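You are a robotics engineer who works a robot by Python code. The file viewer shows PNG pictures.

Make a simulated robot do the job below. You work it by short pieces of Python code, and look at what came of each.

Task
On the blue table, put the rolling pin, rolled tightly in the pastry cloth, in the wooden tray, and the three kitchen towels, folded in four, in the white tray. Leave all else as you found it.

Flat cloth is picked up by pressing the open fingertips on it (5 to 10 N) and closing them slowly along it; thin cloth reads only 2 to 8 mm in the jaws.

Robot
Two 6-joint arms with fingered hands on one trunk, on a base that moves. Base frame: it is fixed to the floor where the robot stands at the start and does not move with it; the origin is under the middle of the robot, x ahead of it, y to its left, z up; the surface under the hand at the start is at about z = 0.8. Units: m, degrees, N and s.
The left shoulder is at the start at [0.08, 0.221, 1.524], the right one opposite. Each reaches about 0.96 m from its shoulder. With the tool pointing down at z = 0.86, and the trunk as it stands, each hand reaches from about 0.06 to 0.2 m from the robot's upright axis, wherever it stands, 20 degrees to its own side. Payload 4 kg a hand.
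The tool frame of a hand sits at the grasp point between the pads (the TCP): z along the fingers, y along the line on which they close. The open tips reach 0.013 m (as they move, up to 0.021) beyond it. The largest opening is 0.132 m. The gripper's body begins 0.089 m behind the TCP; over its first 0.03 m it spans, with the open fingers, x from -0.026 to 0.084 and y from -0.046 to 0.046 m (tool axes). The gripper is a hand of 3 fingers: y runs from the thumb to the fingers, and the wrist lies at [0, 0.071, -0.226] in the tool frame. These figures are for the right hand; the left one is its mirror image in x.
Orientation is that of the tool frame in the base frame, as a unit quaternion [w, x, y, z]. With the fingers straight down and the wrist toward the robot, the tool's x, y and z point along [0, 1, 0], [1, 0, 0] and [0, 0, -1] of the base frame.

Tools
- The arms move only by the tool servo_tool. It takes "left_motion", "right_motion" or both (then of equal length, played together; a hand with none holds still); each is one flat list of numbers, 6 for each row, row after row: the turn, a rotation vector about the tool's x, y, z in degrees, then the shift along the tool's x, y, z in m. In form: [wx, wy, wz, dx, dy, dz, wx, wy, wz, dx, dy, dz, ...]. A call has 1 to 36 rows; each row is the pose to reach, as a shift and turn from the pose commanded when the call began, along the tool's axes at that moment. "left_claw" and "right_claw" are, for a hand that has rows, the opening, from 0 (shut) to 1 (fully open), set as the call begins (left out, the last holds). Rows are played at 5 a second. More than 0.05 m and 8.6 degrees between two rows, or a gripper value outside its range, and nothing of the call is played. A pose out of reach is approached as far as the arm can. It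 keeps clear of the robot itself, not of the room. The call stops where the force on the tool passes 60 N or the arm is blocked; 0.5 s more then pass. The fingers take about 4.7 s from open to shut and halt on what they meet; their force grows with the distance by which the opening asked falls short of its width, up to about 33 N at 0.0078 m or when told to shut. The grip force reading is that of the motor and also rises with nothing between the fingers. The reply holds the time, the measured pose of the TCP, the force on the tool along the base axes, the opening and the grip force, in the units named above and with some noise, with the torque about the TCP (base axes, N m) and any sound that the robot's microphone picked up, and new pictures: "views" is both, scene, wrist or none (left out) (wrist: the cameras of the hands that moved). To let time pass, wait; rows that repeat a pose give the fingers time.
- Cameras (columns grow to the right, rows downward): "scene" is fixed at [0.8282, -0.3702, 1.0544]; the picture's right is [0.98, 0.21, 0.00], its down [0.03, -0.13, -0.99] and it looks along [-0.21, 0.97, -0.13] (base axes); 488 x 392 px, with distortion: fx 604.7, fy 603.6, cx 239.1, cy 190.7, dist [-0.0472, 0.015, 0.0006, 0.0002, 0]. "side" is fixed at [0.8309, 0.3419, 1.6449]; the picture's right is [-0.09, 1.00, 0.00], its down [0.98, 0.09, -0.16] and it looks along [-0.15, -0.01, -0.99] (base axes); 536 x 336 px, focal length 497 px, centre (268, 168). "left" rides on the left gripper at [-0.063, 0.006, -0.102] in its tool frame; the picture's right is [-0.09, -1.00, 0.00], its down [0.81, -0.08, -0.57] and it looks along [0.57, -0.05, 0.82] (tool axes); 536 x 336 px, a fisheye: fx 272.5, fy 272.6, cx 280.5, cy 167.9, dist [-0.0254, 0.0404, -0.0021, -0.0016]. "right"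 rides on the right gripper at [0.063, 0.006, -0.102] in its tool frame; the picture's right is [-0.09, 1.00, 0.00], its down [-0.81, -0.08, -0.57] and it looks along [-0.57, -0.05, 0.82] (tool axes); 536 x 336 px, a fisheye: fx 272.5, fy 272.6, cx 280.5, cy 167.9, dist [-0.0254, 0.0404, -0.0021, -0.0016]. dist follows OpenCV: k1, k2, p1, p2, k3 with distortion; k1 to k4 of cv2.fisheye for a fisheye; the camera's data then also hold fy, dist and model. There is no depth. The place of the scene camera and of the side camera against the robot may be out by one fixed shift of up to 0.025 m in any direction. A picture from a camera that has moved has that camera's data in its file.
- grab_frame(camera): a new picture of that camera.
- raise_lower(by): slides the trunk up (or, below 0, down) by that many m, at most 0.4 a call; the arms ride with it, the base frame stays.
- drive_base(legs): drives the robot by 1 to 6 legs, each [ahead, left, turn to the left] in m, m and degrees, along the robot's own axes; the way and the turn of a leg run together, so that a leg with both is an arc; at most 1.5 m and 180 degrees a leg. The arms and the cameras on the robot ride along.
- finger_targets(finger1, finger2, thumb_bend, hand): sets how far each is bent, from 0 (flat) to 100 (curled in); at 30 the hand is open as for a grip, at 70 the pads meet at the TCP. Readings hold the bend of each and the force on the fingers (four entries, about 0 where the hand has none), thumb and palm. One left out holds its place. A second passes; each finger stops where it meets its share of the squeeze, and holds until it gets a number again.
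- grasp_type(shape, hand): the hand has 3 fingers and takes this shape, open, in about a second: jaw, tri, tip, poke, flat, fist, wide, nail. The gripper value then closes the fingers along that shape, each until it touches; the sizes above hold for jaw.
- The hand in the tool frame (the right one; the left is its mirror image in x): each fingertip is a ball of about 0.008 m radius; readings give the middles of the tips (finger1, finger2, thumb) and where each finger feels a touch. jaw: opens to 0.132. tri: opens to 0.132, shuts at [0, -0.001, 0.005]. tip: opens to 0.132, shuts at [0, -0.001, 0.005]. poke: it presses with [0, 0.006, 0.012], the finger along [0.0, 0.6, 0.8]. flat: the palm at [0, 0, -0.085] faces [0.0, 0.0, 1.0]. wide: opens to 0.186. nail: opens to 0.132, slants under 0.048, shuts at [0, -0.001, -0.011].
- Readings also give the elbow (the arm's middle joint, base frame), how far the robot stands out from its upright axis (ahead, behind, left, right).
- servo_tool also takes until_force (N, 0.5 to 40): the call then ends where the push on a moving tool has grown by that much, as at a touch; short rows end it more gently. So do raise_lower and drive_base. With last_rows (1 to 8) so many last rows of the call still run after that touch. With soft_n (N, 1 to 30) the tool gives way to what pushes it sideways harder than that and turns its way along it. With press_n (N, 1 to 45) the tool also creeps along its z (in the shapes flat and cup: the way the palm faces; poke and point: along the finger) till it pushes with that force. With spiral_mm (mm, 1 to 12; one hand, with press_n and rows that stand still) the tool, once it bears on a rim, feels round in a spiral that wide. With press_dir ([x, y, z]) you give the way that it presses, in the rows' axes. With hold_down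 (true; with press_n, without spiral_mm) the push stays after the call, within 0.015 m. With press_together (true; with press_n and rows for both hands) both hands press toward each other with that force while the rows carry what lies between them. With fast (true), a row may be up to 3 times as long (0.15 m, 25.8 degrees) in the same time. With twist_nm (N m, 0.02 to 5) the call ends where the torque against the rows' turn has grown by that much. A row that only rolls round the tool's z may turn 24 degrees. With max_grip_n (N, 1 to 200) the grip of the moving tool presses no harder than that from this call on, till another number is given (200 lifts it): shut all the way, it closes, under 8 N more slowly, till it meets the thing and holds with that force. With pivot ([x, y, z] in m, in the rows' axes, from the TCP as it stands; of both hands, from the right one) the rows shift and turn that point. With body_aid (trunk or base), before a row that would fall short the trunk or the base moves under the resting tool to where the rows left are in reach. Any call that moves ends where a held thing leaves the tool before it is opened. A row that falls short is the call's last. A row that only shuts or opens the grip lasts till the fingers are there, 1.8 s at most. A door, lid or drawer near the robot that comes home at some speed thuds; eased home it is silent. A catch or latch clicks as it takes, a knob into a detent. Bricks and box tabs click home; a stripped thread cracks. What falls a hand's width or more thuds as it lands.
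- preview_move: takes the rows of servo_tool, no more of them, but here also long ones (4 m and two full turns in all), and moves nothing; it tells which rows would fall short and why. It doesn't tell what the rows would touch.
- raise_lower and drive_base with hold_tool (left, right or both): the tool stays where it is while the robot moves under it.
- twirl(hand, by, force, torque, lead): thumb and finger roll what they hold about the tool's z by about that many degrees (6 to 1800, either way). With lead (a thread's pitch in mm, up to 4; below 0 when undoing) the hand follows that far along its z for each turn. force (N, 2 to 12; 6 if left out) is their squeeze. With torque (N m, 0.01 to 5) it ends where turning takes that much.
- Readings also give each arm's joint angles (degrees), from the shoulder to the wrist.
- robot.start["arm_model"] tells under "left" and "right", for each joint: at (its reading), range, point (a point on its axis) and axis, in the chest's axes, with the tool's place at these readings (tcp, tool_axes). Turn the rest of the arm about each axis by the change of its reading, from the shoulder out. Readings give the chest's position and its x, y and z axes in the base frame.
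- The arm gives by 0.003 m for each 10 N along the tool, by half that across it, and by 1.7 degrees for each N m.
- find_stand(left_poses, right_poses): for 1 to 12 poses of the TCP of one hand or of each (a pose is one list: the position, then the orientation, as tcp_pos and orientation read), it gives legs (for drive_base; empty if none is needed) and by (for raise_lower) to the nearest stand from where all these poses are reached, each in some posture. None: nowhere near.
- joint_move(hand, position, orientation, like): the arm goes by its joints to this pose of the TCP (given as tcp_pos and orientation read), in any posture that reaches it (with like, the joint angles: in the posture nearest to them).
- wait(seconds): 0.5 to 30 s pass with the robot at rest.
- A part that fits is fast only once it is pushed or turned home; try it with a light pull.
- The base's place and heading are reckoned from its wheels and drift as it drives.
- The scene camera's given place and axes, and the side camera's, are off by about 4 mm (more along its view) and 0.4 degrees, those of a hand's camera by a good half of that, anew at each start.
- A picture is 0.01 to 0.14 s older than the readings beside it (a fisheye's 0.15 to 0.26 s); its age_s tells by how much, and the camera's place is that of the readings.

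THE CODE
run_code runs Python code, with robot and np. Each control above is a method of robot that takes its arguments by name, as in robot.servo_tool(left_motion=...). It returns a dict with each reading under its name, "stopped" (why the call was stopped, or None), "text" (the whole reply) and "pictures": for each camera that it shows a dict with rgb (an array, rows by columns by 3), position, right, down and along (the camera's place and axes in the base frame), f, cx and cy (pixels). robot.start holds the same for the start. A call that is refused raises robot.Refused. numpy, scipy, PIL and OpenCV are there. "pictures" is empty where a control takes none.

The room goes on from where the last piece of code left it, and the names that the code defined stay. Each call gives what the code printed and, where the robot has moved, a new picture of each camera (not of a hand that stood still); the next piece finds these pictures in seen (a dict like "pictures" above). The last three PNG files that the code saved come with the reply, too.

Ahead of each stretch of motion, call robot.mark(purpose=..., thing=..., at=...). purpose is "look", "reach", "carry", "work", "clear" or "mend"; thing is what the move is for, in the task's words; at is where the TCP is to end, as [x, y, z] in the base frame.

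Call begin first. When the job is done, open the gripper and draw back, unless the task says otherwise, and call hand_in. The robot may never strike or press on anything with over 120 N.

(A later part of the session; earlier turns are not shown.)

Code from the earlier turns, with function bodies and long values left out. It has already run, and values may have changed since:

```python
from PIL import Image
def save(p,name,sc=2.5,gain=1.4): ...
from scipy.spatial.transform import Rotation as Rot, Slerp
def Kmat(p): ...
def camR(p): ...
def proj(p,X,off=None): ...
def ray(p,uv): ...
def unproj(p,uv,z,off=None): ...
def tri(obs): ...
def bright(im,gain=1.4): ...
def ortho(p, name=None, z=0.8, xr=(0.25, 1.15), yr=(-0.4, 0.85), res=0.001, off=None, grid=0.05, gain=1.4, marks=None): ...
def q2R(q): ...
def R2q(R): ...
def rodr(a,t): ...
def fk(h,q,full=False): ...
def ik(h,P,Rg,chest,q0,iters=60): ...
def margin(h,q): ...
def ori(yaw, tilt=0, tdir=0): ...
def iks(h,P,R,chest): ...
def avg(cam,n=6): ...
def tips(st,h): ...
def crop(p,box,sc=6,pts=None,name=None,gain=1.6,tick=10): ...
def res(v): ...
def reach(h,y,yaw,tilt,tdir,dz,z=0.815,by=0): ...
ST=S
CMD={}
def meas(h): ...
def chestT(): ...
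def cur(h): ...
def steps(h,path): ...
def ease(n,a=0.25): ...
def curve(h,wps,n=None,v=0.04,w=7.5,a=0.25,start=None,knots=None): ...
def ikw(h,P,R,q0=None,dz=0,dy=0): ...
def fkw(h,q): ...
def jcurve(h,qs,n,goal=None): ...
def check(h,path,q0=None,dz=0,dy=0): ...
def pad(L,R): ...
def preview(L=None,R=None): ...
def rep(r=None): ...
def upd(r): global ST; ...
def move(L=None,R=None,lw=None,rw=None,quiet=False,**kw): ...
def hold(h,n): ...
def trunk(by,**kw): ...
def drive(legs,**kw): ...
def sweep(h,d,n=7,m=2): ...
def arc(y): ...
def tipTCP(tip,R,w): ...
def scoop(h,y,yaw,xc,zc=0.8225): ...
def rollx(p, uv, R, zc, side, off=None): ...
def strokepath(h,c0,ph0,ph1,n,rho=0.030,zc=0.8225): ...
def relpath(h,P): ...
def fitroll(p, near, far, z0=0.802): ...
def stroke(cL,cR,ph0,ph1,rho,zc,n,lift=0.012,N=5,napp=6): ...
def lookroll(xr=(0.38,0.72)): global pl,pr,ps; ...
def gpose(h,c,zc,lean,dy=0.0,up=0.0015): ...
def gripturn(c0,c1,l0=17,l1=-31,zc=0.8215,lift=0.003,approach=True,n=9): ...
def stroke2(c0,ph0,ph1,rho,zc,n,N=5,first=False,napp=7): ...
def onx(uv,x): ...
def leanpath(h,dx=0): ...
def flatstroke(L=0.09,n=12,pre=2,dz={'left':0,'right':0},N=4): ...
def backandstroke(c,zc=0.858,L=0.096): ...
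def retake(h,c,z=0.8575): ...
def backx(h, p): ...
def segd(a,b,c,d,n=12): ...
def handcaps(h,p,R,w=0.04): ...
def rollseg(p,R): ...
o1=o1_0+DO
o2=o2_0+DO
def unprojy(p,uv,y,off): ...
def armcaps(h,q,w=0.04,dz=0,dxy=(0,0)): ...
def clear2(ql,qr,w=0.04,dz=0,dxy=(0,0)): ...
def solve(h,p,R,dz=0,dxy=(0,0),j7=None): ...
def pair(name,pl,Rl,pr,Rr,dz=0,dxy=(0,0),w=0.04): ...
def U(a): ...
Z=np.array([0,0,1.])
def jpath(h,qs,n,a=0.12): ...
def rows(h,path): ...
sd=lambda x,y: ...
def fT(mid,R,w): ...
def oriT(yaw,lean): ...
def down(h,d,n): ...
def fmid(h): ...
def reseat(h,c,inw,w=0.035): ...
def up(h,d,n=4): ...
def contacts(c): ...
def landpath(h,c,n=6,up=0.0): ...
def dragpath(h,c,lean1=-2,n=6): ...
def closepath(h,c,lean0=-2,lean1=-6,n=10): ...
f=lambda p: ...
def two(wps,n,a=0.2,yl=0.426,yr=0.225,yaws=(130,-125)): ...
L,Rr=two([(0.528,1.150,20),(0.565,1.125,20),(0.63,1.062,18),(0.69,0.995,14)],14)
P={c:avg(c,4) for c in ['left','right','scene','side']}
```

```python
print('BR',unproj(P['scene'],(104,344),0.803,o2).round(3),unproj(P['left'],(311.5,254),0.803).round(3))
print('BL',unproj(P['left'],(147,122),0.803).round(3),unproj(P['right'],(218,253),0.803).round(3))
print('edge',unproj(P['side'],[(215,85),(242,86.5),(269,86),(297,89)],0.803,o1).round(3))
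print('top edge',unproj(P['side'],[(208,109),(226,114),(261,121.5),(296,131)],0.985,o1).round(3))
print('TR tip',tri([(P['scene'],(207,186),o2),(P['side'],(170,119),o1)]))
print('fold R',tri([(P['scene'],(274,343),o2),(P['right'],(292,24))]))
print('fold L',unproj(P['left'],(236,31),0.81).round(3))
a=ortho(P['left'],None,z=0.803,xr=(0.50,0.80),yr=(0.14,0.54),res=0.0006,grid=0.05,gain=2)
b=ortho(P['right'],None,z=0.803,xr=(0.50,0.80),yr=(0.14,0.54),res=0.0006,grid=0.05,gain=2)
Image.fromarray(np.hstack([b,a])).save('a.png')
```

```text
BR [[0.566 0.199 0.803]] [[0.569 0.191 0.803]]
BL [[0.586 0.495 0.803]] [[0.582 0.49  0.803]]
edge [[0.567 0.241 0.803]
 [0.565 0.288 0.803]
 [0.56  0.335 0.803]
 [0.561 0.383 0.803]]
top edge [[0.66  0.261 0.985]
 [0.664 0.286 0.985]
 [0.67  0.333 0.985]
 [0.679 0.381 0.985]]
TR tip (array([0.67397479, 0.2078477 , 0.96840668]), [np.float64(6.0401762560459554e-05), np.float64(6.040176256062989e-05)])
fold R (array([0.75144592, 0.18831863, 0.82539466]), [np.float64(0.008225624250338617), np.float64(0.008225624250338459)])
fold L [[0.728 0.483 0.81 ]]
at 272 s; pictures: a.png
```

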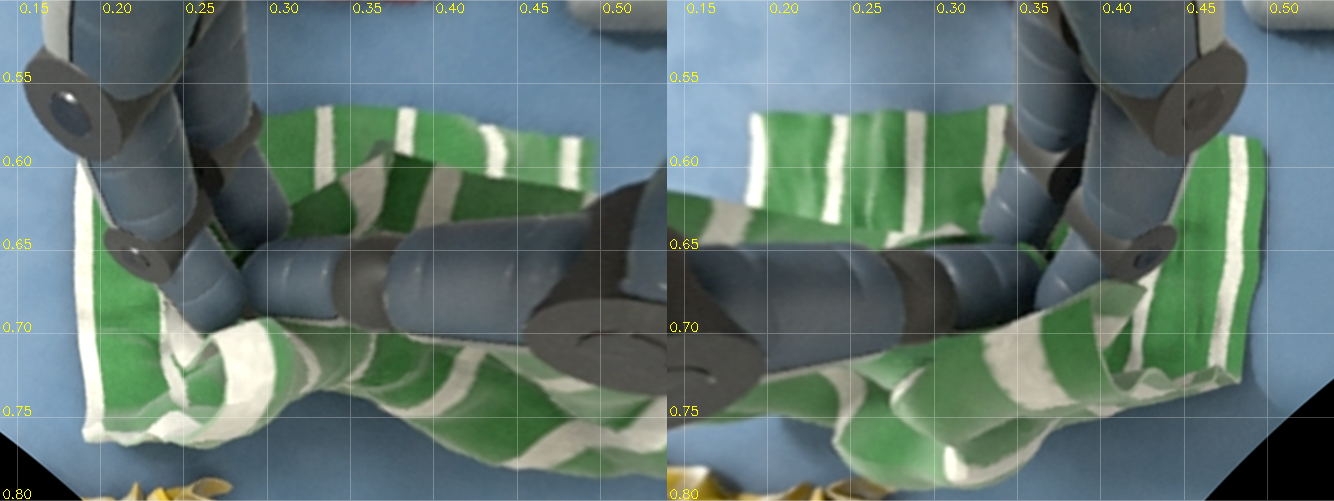

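```python
L=curve('left',[((0.675,0.427,0.93),ori(130,10,0)),((0.63,0.428,0.875),ori(129,5,0)),((0.586,0.428,0.848),ori(128,0,0)),((0.583,0.428,0.835),ori(128,0,0))],n=12)
Rr=curve('right',[((0.68,0.226,0.93),ori(-123,10,0)),((0.638,0.227,0.875),ori(-120,5,0)),((0.596,0.228,0.848),ori(-117,0,0)),((0.593,0.228,0.835),ori(-117,0,0))],n=12)
print(check('left',L),check('right',Rr))
robot.mark(purpose='work',thing='green kitchen towel',at=[0.585,0.428,0.825])
r=move(L,Rr)
P={c:avg(c,4) for c in ['left','right','scene','side']}
crop(P['scene'],(60,220,360,380),4,name='a.png',gain=2,tick=20); ortho(P['side'],'b.png',z=0.81,xr=(0.50,0.82),yr=(0.14,0.54),res=0.0004,off=o1,grid=0.05,gain=1.8)
Image.fromarray(np.hstack([bright(P['left']['rgb'],2),bright(P['right']['rgb'],2)])).resize((1608,504)).save('c.png')
```

```text
err 0.0001 margin 36 q [-3, 13, 0, 91, 30, -77, 131] err 0.0001 margin 36 q [-11, 17, 0, 85, 31, -77, 128]
t 275.1 stopped: None chest [0.004, 0.289, 1.373]
  left [0.5839, 0.4288, 0.8347] F [0.6, -1.9, 0.9] w 0.0 grip 33.0 q [-3, 12, 0, 92, 30, -77, 131]
  right [0.5941, 0.2285, 0.8355] F [0.7, 1.9, 0.5] w 0.0 grip 33.1 q [-11, 17, 0, 86, 31, -77, 128]
at 275 s; pictures: scene, right, left, side, a.png, b.png, c.png
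```

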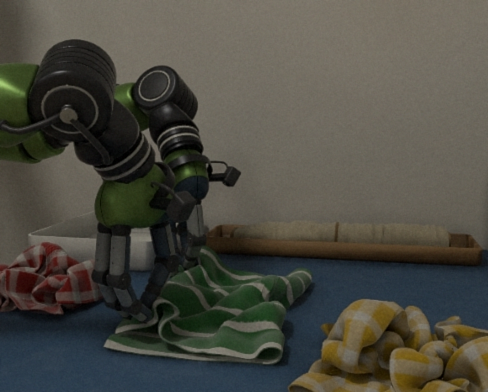

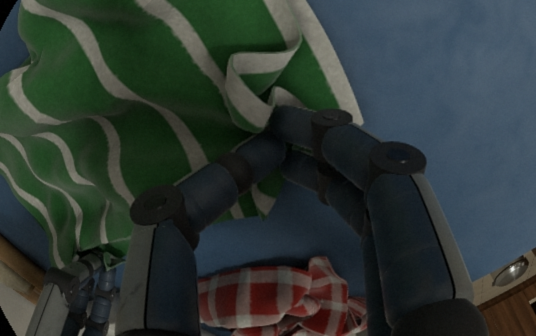

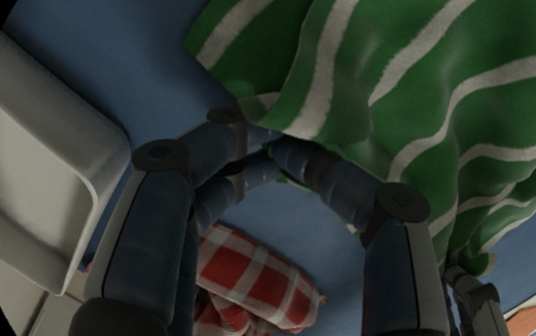

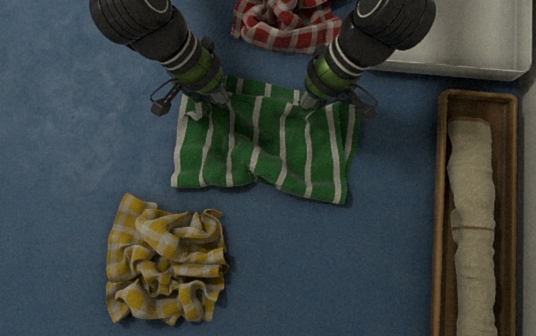

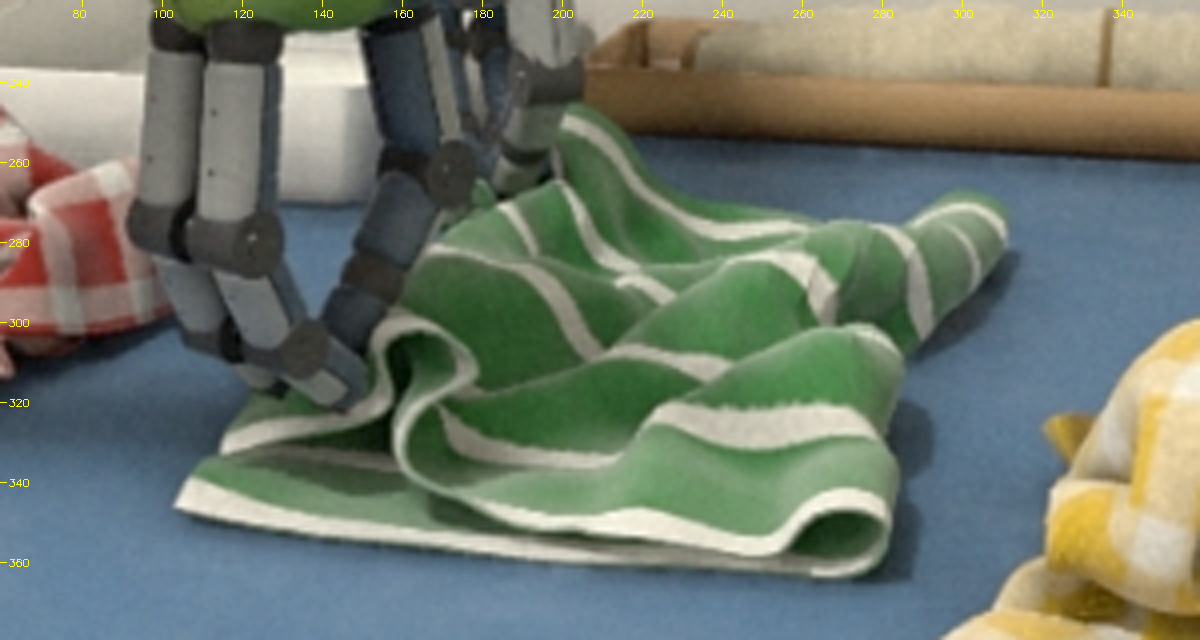

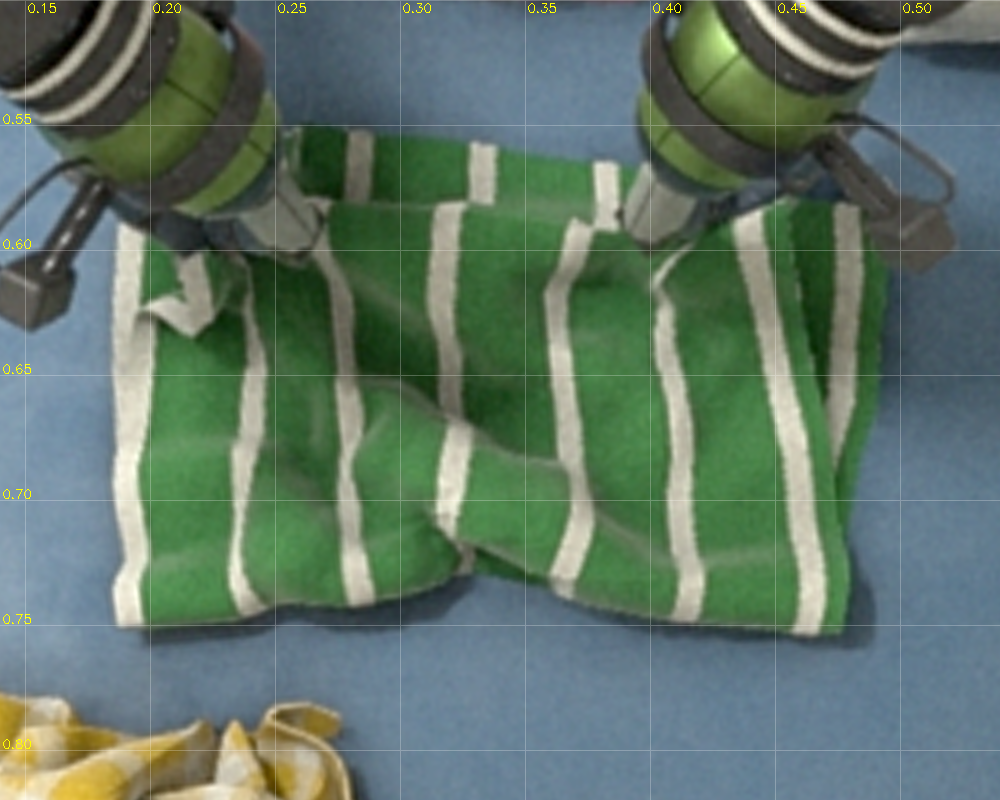

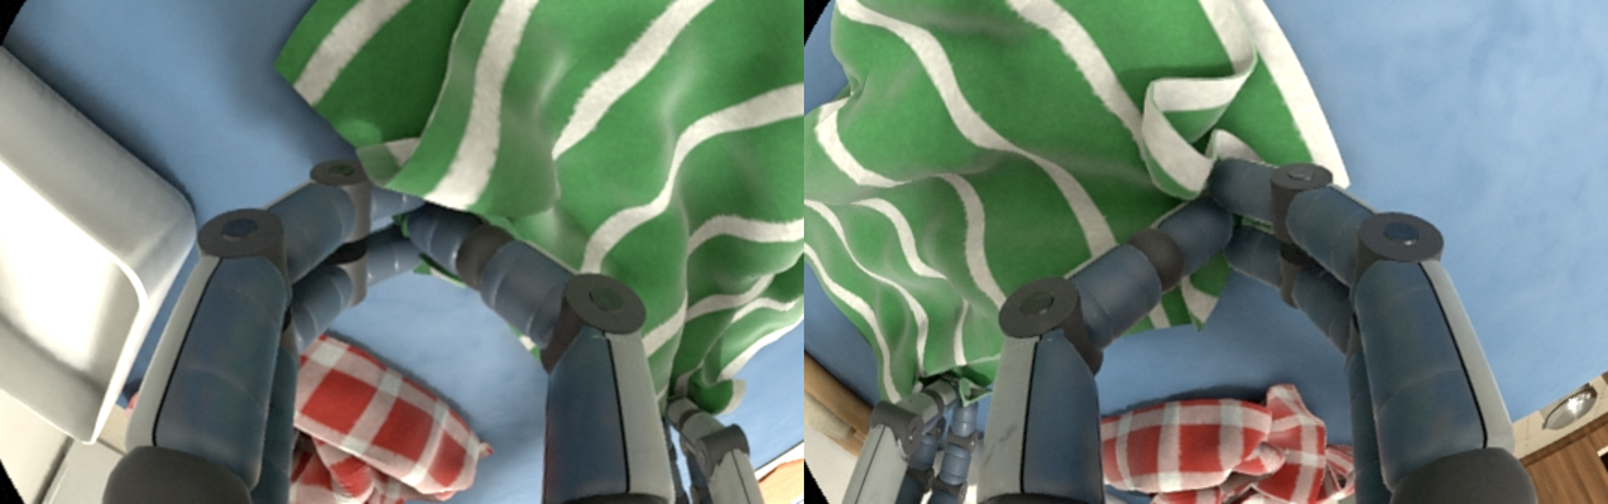

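```python
pl=np.array([0.582,0.428,0.819]); pr=np.array([0.596,0.229,0.819]); Rl=ori(128); Rr_=ori(-117)
r=move(curve('left',[(pl,Rl)],n=3),curve('right',[(pr,Rr_)],n=3))
def release(h,yaw,w=0.045,out=0.02,rise=0.04,n1=8,n2=4):
    p,R=cur(h); P1=[(p+U(yaw)*out*(i+1)/n1,R) for i in range(n1)]
    return P1+[(P1[-1][0]+Z*rise*u,R) for u in ease(n2,0.25)]
robot.mark(purpose='clear',thing='green kitchen towel',at=[0.57,0.444,0.86])
r=move(release('left',128),release('right',-117),lw=0.045,rw=0.045)
P={c:avg(c,4) for c in ['left','right','scene','side']}
crop(P['scene'],(60,220,360,380),4,name='a.png',gain=2,tick=20); ortho(P['side'],'b.png',z=0.806,xr=(0.50,0.82),yr=(0.14,0.54),res=0.0004,off=o1,grid=0.05,gain=1.8)
Image.fromarray(np.hstack([bright(P['left']['rgb'],2),bright(P['right']['rgb'],2)])).resize((1608,504)).save('c.png')
```

```text
t 276.2 stopped: None chest [0.004, 0.289, 1.373]
  left [0.5834, 0.4289, 0.8195] F [0.3, -0.7, 1.1] w 0.0 grip 33.7 q [-3, 12, 0, 90, 30, -74, 130]
  right [0.597, 0.2297, 0.8198] F [0.2, 2.1, 1.3] w 0.0 grip 33.3 q [-12, 17, 0, 83, 32, -74, 127]
t 279.2 stopped: None chest [0.004, 0.289, 1.373]
  left [0.5704, 0.4449, 0.8588] F [0.4, 0.9, 1.0] w 0.0454 grip 0.1 q [-1, 11, 0, 98, 30, -82, 132]
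  right [0.5878, 0.2115, 0.8589] F [0.0, -0.2, 0.2] w 0.0452 grip 0.0 q [-10, 16, 0, 91, 31, -81, 129]
at 279 s; pictures: scene, right, left, side, a.png, b.png, c.png
```

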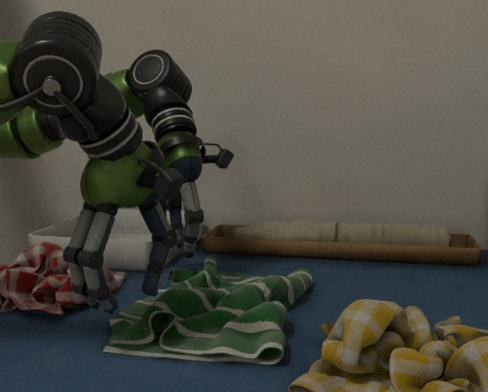

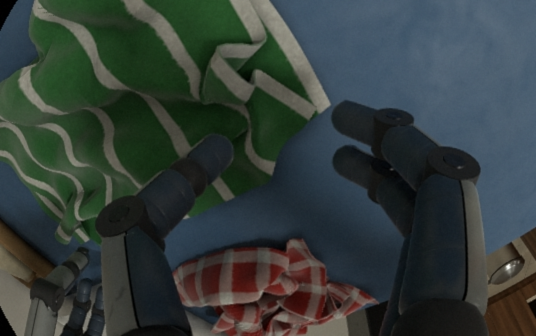

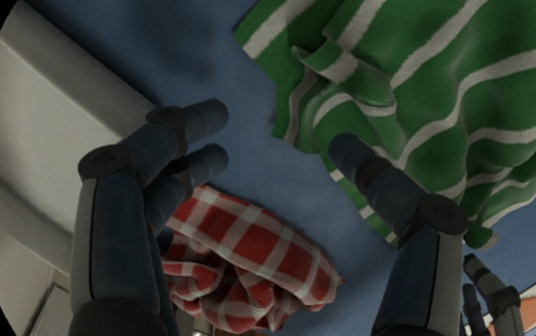

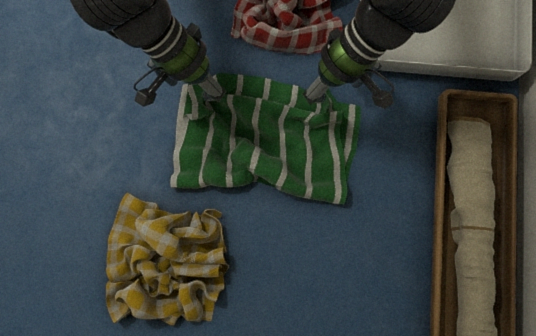

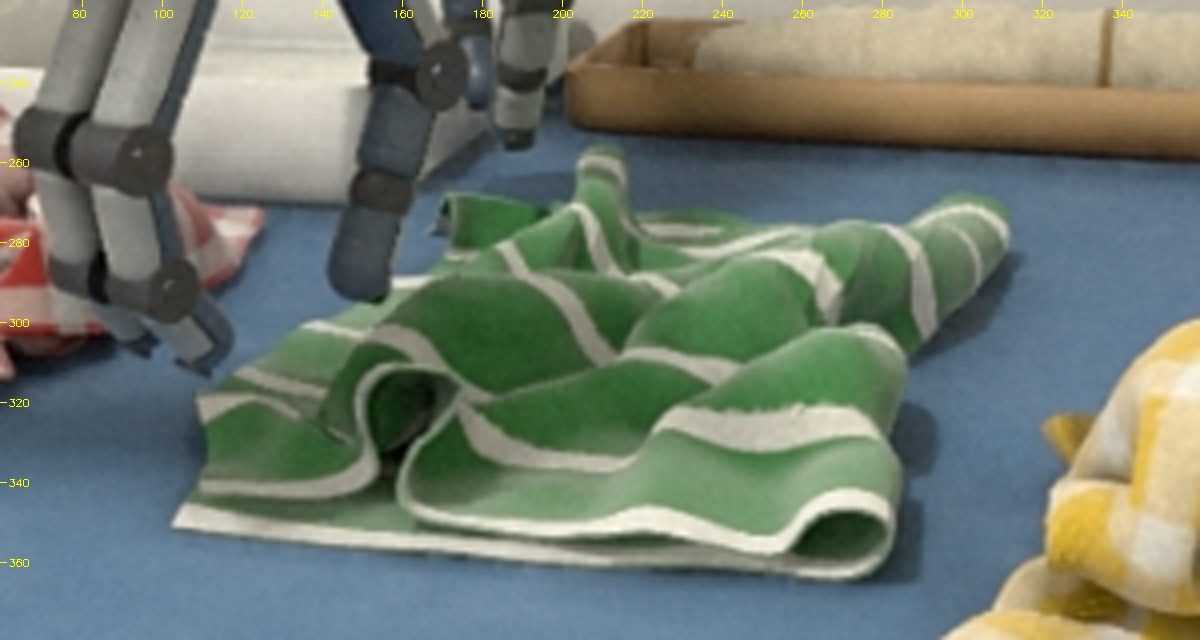

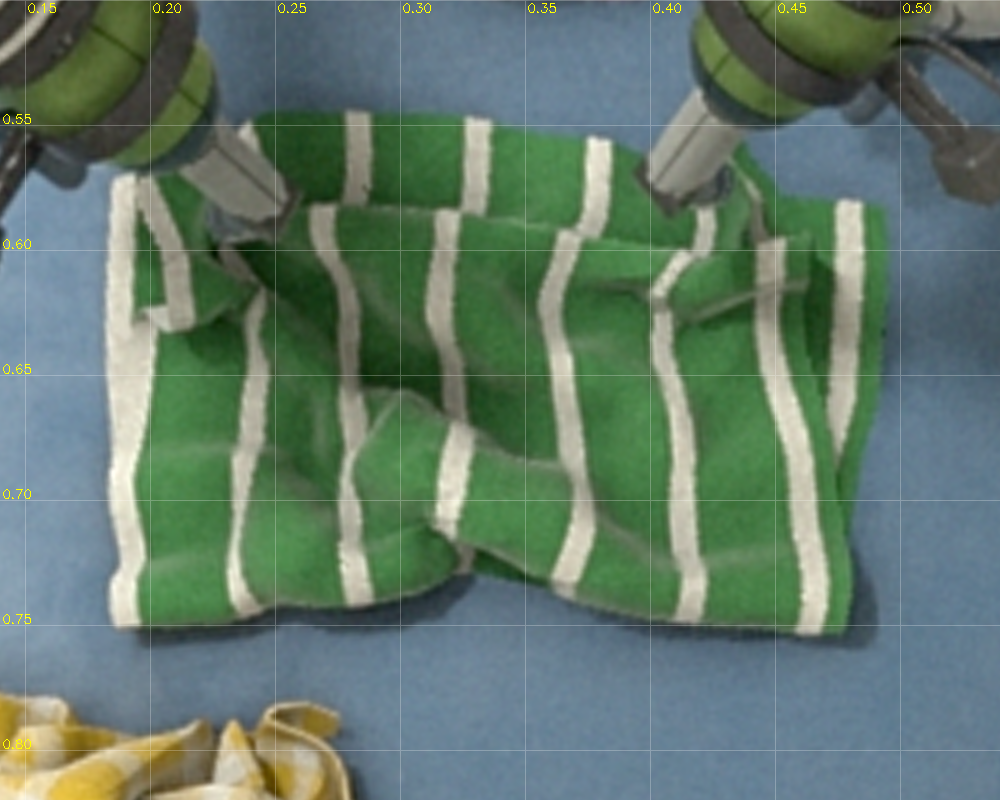

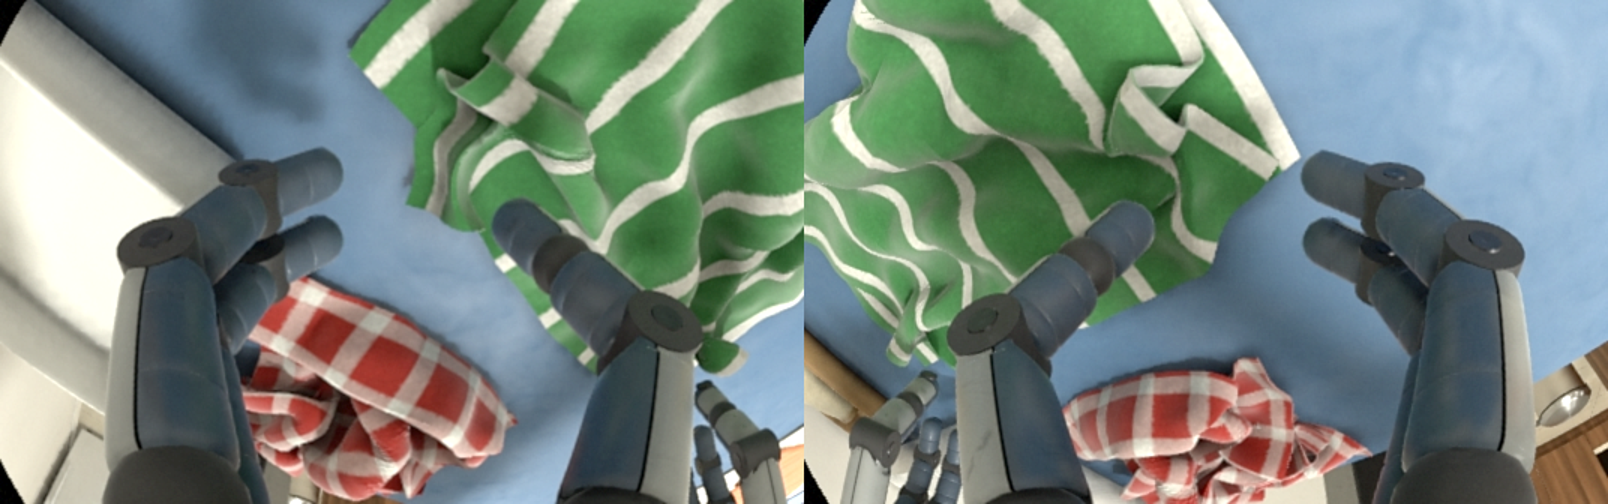

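```python
a=ortho(P['left'],None,z=0.808,xr=(0.53,0.68),yr=(0.37,0.52),res=0.00025,grid=0.02,gain=2)
b=ortho(P['right'],None,z=0.808,xr=(0.53,0.68),yr=(0.16,0.31),res=0.00025,grid=0.02,gain=2)
Image.fromarray(np.hstack([b[:600,:600],a[:600,:600]])).save('a.png')
P['side']=avg('side',8)
a=ortho(P['side'],None,z=0.808,xr=(0.53,0.68),yr=(0.37,0.52),res=0.00025,grid=0.02,gain=2,off=o1)
b=ortho(P['side'],None,z=0.808,xr=(0.53,0.68),yr=(0.16,0.31),res=0.00025,grid=0.02,gain=2,off=o1)
Image.fromarray(np.hstack([b[:600,:600],a[:600,:600]])).save('b.png')
crop(P['left'],(210,0,430,200),5,name='c.png',gain=2,tick=10)
```

```text
at 279 s; pictures: a.png, b.png, c.png
```

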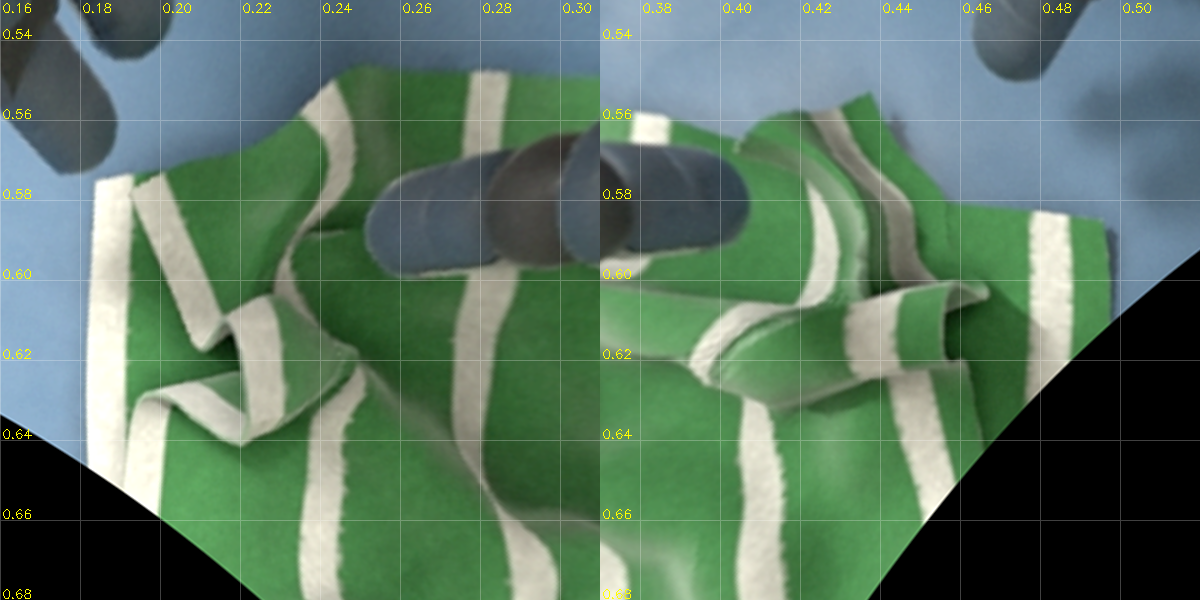

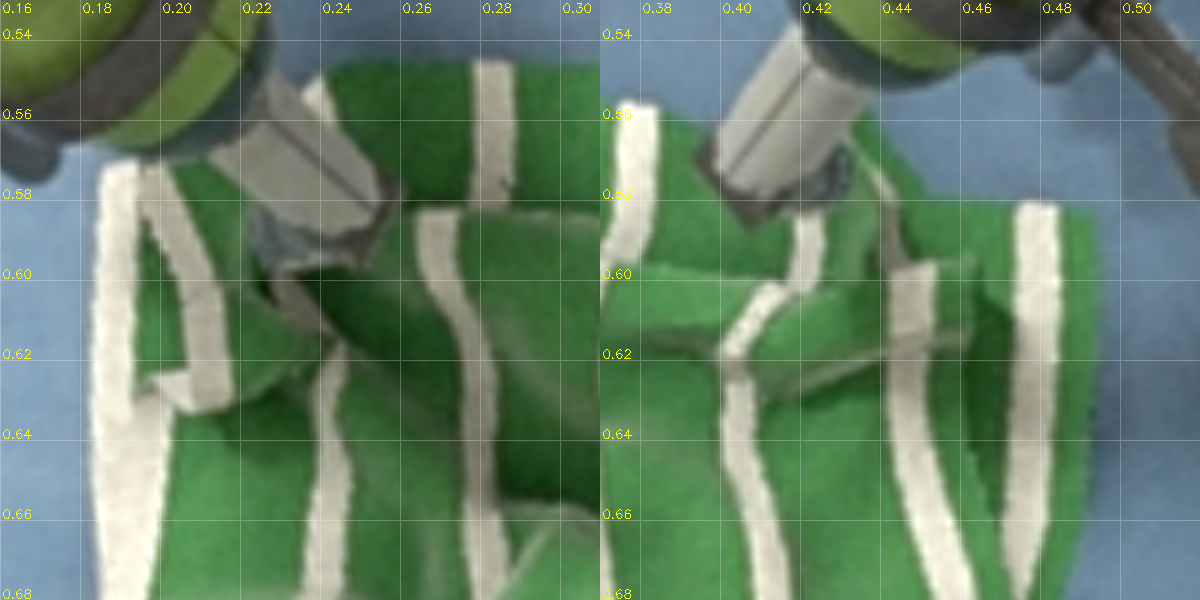

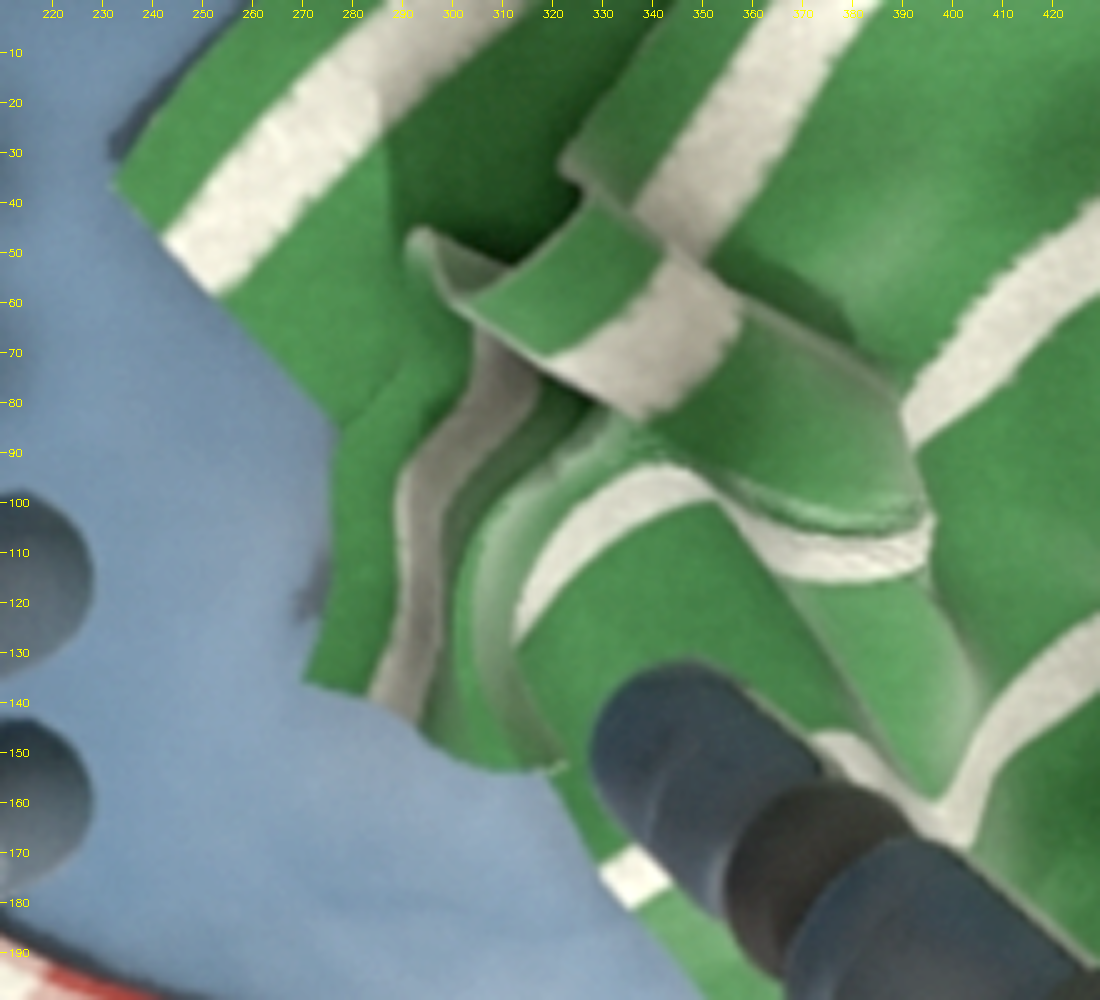

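```python
C={'left':dict(mid=np.array([0.5765,0.4465,0.8125]),yaw=118,w=0.045,lean=18),'right':dict(mid=np.array([0.584,0.209,0.8125]),yaw=-110,w=0.045,lean=18)}
def land2(h,c,n=6,via=0.018):
    R=oriT(c['yaw'],c['lean']); p=fT(c['mid'],R,c['w'])
    return curve(h,[(p+via*Z+0.004*U(c['yaw']),R),(p,R)],n=n)
L=land2('left',C['left']); Rr=land2('right',C['right'])
print(check('left',L),check('right',Rr))
robot.mark(purpose='work',thing='green kitchen towel',at=[0.61,0.47,0.826])
r=move(L,Rr)
def slide(h,d,n,lead=1):
    p,R=cur(h); d=np.array(d,float); return [(p,R)]*lead+[(p+d*u,R) for u in ease(n,0.25)]
r=move(slide('left',[0.022,0.046,0],7),slide('right',[0,-0.006,0],7),press_n=4)
P={c:avg(c,4) for c in ['left','right','scene','side']}
crop(P['scene'],(60,220,360,380),4,name='a.png',gain=2,tick=20); ortho(P['side'],'b.png',z=0.806,xr=(0.50,0.82),yr=(0.14,0.54),res=0.0004,off=o1,grid=0.05,gain=1.8)
Image.fromarray(np.hstack([bright(P['left']['rgb'],2),bright(P['right']['rgb'],2)])).resize((1608,504)).save('c.png')
```

```text
err 0.0000 margin 34 q [4, 10, 0, 87, 54, -75, 110] err 0.0000 margin 35 q [-5, 14, 0, 83, 54, -73, 109]
t 280.9 stopped: None chest [0.004, 0.289, 1.373]
  left [0.5909, 0.4236, 0.8271] F [1.1, 1.5, 1.4] w 0.0454 grip 0.1 q [4, 10, 0, 89, 54, -75, 110]
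  right [0.595, 0.235, 0.827] F [-0.1, 0.6, -0.3] w 0.0452 grip 0.0 q [-4, 13, 0, 84, 54, -73, 109]
t 283.2 stopped: None chest [0.002, 0.289, 1.373]
  left [0.6126, 0.4672, 0.8237] F [0.6, -1.8, 8.4] w 0.0443 grip 0.1 q [9, 14, 0, 82, 55, -78, 105]
  right [0.5947, 0.2316, 0.8243] F [-0.7, 2.3, 7.1] w 0.0439 grip 0.0 q [-4, 13, 0, 83, 54, -73, 109]
at 283 s; pictures: scene, right, left, side, a.png, b.png, c.png
```

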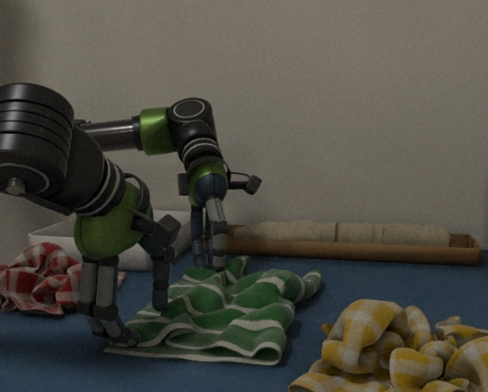

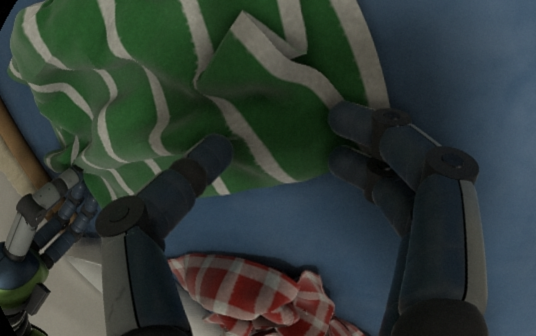

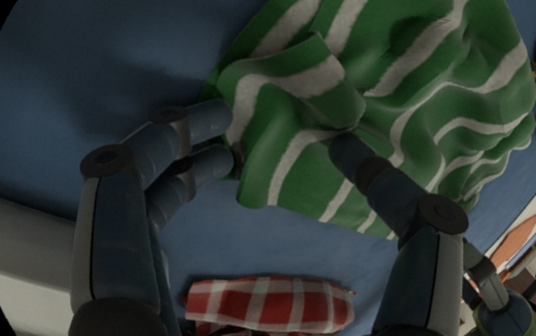

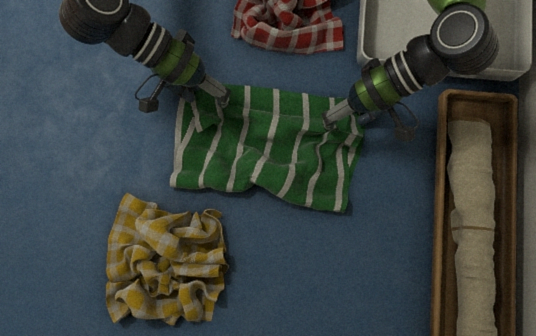

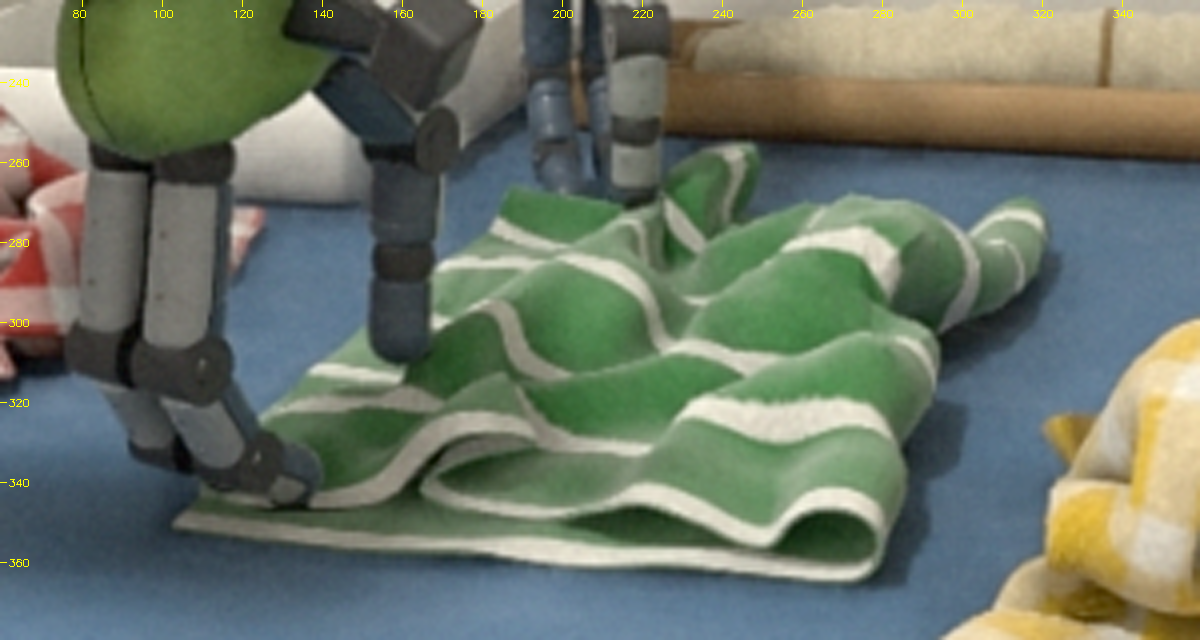

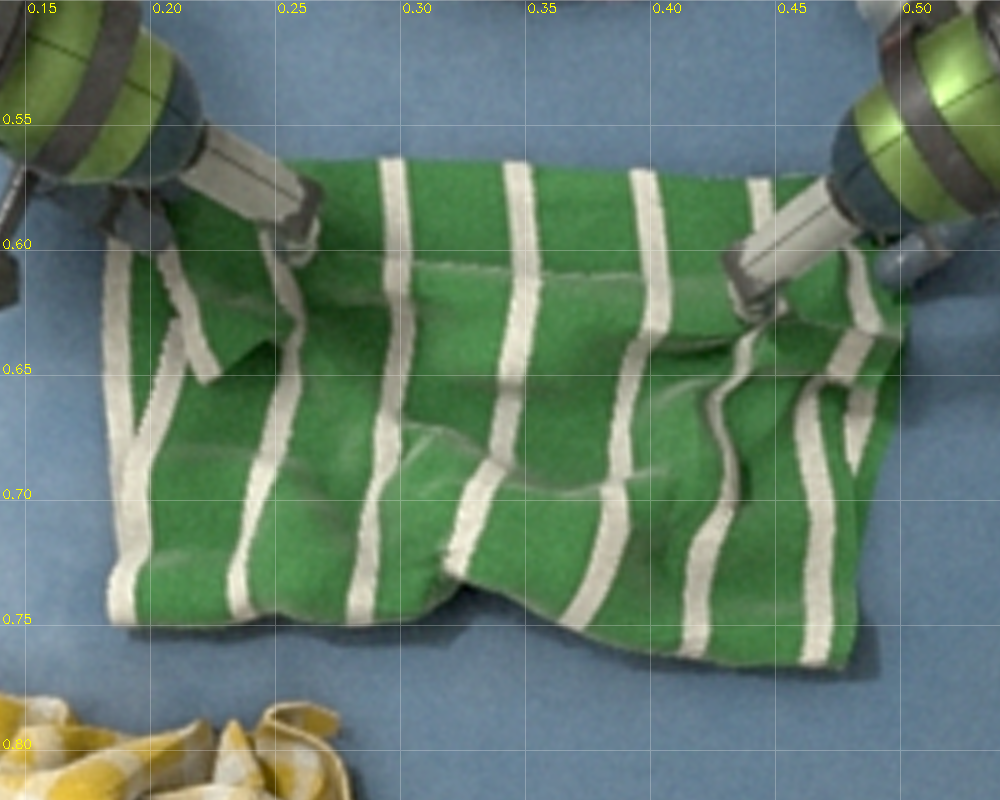

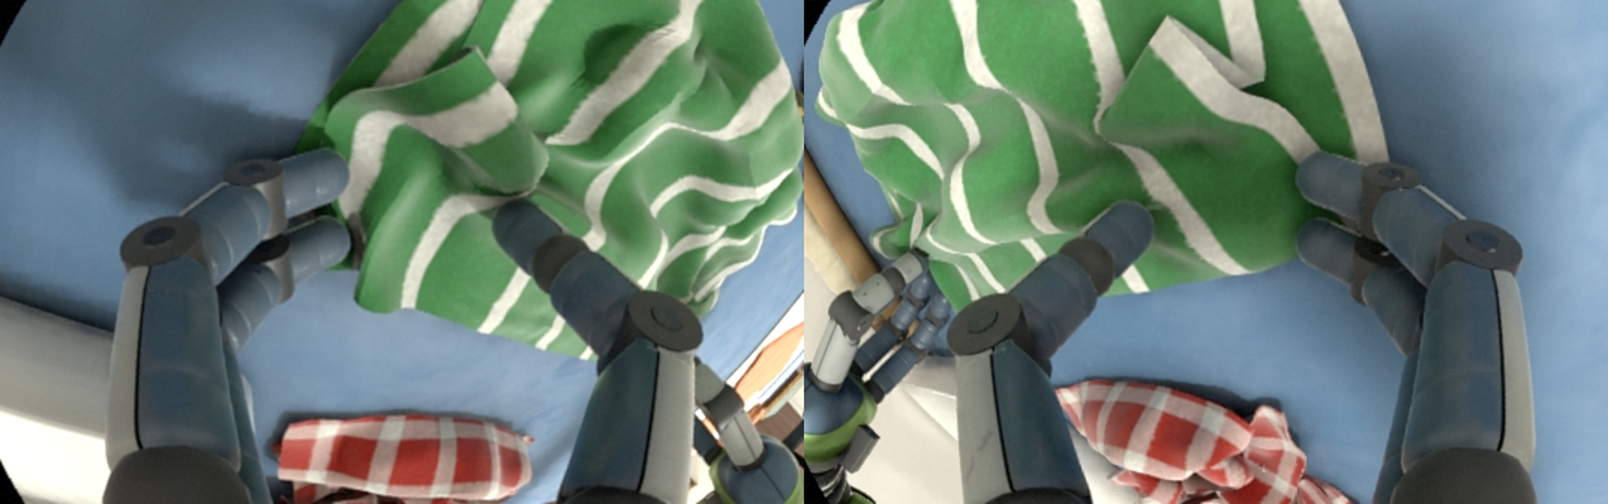

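```python
CMD.clear()
def hop(h,c,n,zt=0.875,mid=None):
    p0,R0=cur(h); R=oriT(c['yaw'],c['lean']) if 'R' not in c else c['R']; p=fT(c['mid'],R,c['w'])
    sl=Slerp([0,1],Rot.from_matrix([R0,R]))
    a=p0+(p-p0)*0.08; a[2]=max(p0[2],zt-0.012); m=(p0+p)/2; m[2]=zt; b=p0+(p-p0)*0.94; b[2]=zt-0.015
    if mid is not None: m=m+mid
    return curve(h,[(a,sl(0.1).as_matrix()),(m,sl(0.5).as_matrix()),(b,sl(0.92).as_matrix()),(p,R)],n=n,a=0.2)
def pathclear(L,R,w=0.045):
    ql=ST['left_joint angles']; qr=ST['right_joint angles']; out=[]
    L,R=pad(L,R)
    for (a,A),(b,B) in zip(L,R):
        ql,_=ikw('left',a,A,ql); qr,_=ikw('right',b,B,qr); out.append(clear2(ql,qr,w))
    return np.round(out,3)
C={'left':dict(mid=np.array([0.705,0.452,0.813]),yaw=100,w=0.045,lean=18),'right':dict(mid=np.array([0.594,0.472,0.813]),yaw=-120,w=0.045,lean=20)}
L=hop('left',C['left'],10); Rr=hop('right',C['right'],13)
print(check('left',L),check('right',Rr),pathclear(L,Rr),steps('right',Rr))
Le=[(L[-1][0]+[0.06,0,0],L[-1][1])]
print(check('left',L+Le))
print(preview(L,Rr))
```

```text
err 0.0001 margin 31 q [5, 43, 0, 35, 59, -79, 83] err 0.0001 margin 35 q [-34, 28, 0, 61, 38, -38, 134] [0.14  0.129 0.11  0.083 0.058 0.05  0.042 0.031 0.027 0.028 0.014 0.007
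 0.005] (np.float64(0.030822811585288136), np.float64(1.011221895105466))
err 0.0418 margin 6 q [4, 58, 0, 8, 61, -72, 73]
every row is in reach
left fingertips at the last pose, as now bent (base frame): [[0.718, 0.454, 0.81], [0.694, 0.448, 0.81], [0.716, 0.395, 0.83]]
right fingertips at the last pose, as now bent (base frame): [[0.606, 0.467, 0.811], [0.585, 0.479, 0.811], [0.624, 0.522, 0.833]]
at 283 s; pictures: scene, side
```

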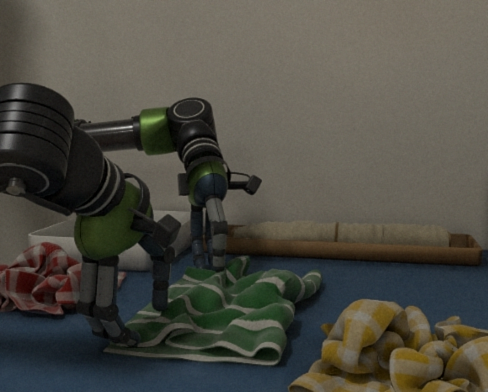

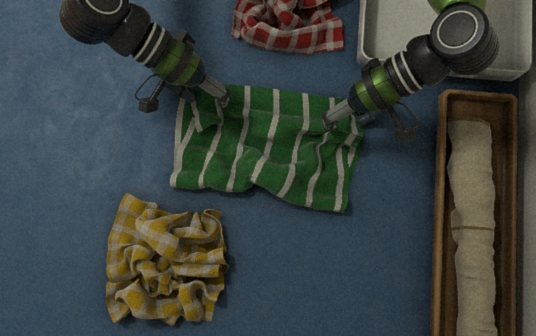

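```python
res=[]
for yl in (100,115,130,145):
  for ll in (12,20):
    for yr in (-90,-105,-120,-135):
      for lr in (12,22):
        Rl=oriT(yl,ll); Rr_=oriT(yr,lr); w=0.03
        q1,e1=solve('left',fT([0.712,0.452,0.813],Rl,w),Rl,j7=110); q2,e2=solve('left',fT([0.768,0.452,0.813],Rl,w),Rl,j7=110)
        q3,e3=solve('right',fT([0.592,0.470,0.813],Rr_,w),Rr_,j7=130)
        if max(e1,e2,e3)<0.002: res.append((round(clear2(q1,q3,w),3),yl,ll,yr,lr,round(margin('left',q2)),round(margin('right',q3))))
for x in sorted(res)[::-1][:14]: print(x)
```

```text
(np.float64(0.019), 130, 20, -120, 22, 29, 40)
(np.float64(0.017), 130, 20, -135, 22, 29, 10)
(np.float64(0.009), 130, 12, -120, 22, 19, 40)
(np.float64(0.007), 145, 20, -120, 22, 43, 40)
(np.float64(0.003), 130, 12, -105, 22, 19, 56)
(np.float64(0.0), 130, 20, -105, 22, 29, 56)
(np.float64(0.0), 130, 12, -135, 22, 19, 10)
(np.float64(-0.001), 145, 12, -105, 22, 35, 56)
(np.float64(-0.002), 145, 20, -135, 22, 43, 10)
(np.float64(-0.002), 130, 20, -120, 12, 29, 30)
(np.float64(-0.004), 145, 20, -105, 22, 43, 56)
(np.float64(-0.006), 130, 20, -135, 12, 29, 5)
(np.float64(-0.007), 145, 12, -120, 22, 35, 40)
(np.float64(-0.011), 145, 12, -90, 22, 35, 45)
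at 283 s; pictures: none, as the robot has not moved
```

```python
C={'left':dict(mid=np.array([0.714,0.452,0.8135]),yaw=130,w=0.03,lean=20),'right':dict(mid=np.array([0.592,0.470,0.8135]),yaw=-124,w=0.03,lean=22)}
L=hop('left',C['left'],10); Rr=hop('right',C['right'],13)
print(check('left',L),check('right',Rr),pathclear(L,Rr,0.03)); t=preview(L,Rr); print(t)
if t.startswith('every'):
    robot.mark(purpose='work',thing='green kitchen towel',at=[0.78,0.44,0.822])
    r=move(L,Rr,lw=0.03,rw=0.03)
    if not r['stopped']:
        r=move(slide('left',[0.052,0.003,0],8,2),slide('right',[0,0,0],8,2),press_n=4)
P={c:avg(c,4) for c in ['left','right','scene','side']}
crop(P['scene'],(60,220,360,380),4,name='a.png',gain=2,tick=20); ortho(P['side'],'b.png',z=0.806,xr=(0.50,0.82),yr=(0.14,0.54),res=0.0004,off=o1,grid=0.05,gain=1.8)
Image.fromarray(np.hstack([bright(P['left']['rgb'],2),bright(P['right']['rgb'],2)])).resize((1608,504)).save('c.png')
```

```text
err 0.0001 margin 36 q [4, 30, 0, 58, 56, -58, 108] err 0.0001 margin 30 q [-34, 24, 0, 66, 35, -35, 139] [0.153 0.144 0.128 0.107 0.089 0.073 0.057 0.042 0.033 0.03  0.027 0.025
 0.025]
every row is in reach
left fingertips at the last pose, as now bent (base frame): [[0.72, 0.465, 0.808], [0.703, 0.449, 0.808], [0.748, 0.414, 0.83]]
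right fingertips at the last pose, as now bent (base frame): [[0.6, 0.458, 0.809], [0.58, 0.471, 0.809], [0.621, 0.511, 0.832]]
t 286.6 stopped: None chest [0.004, 0.29, 1.373]
  left [0.7272, 0.4382, 0.8227] F [1.5, 1.1, 2.8] w 0.0296 grip 0.0 q [4, 28, 0, 60, 56, -58, 108]
  right [0.6039, 0.4855, 0.8247] F [-0.1, -0.4, 2.4] w 0.0302 grip 0.2 q [-34, 23, 0, 67, 35, -35, 140]
t 289.2 stopped: None chest [0.005, 0.29, 1.373]
  left [0.7797, 0.4424, 0.8251] F [1.4, 0.0, 0.9] w 0.0306 grip 0.1 q [4, 41, 0, 38, 61, -53, 99]
  right [0.6042, 0.4857, 0.8233] F [-0.9, 0.3, 3.8] w 0.0306 grip 0.0 q [-34, 23, 0, 67, 35, -35, 139]
at 289 s; pictures: scene, right, left, side, a.png, b.png, c.png
```

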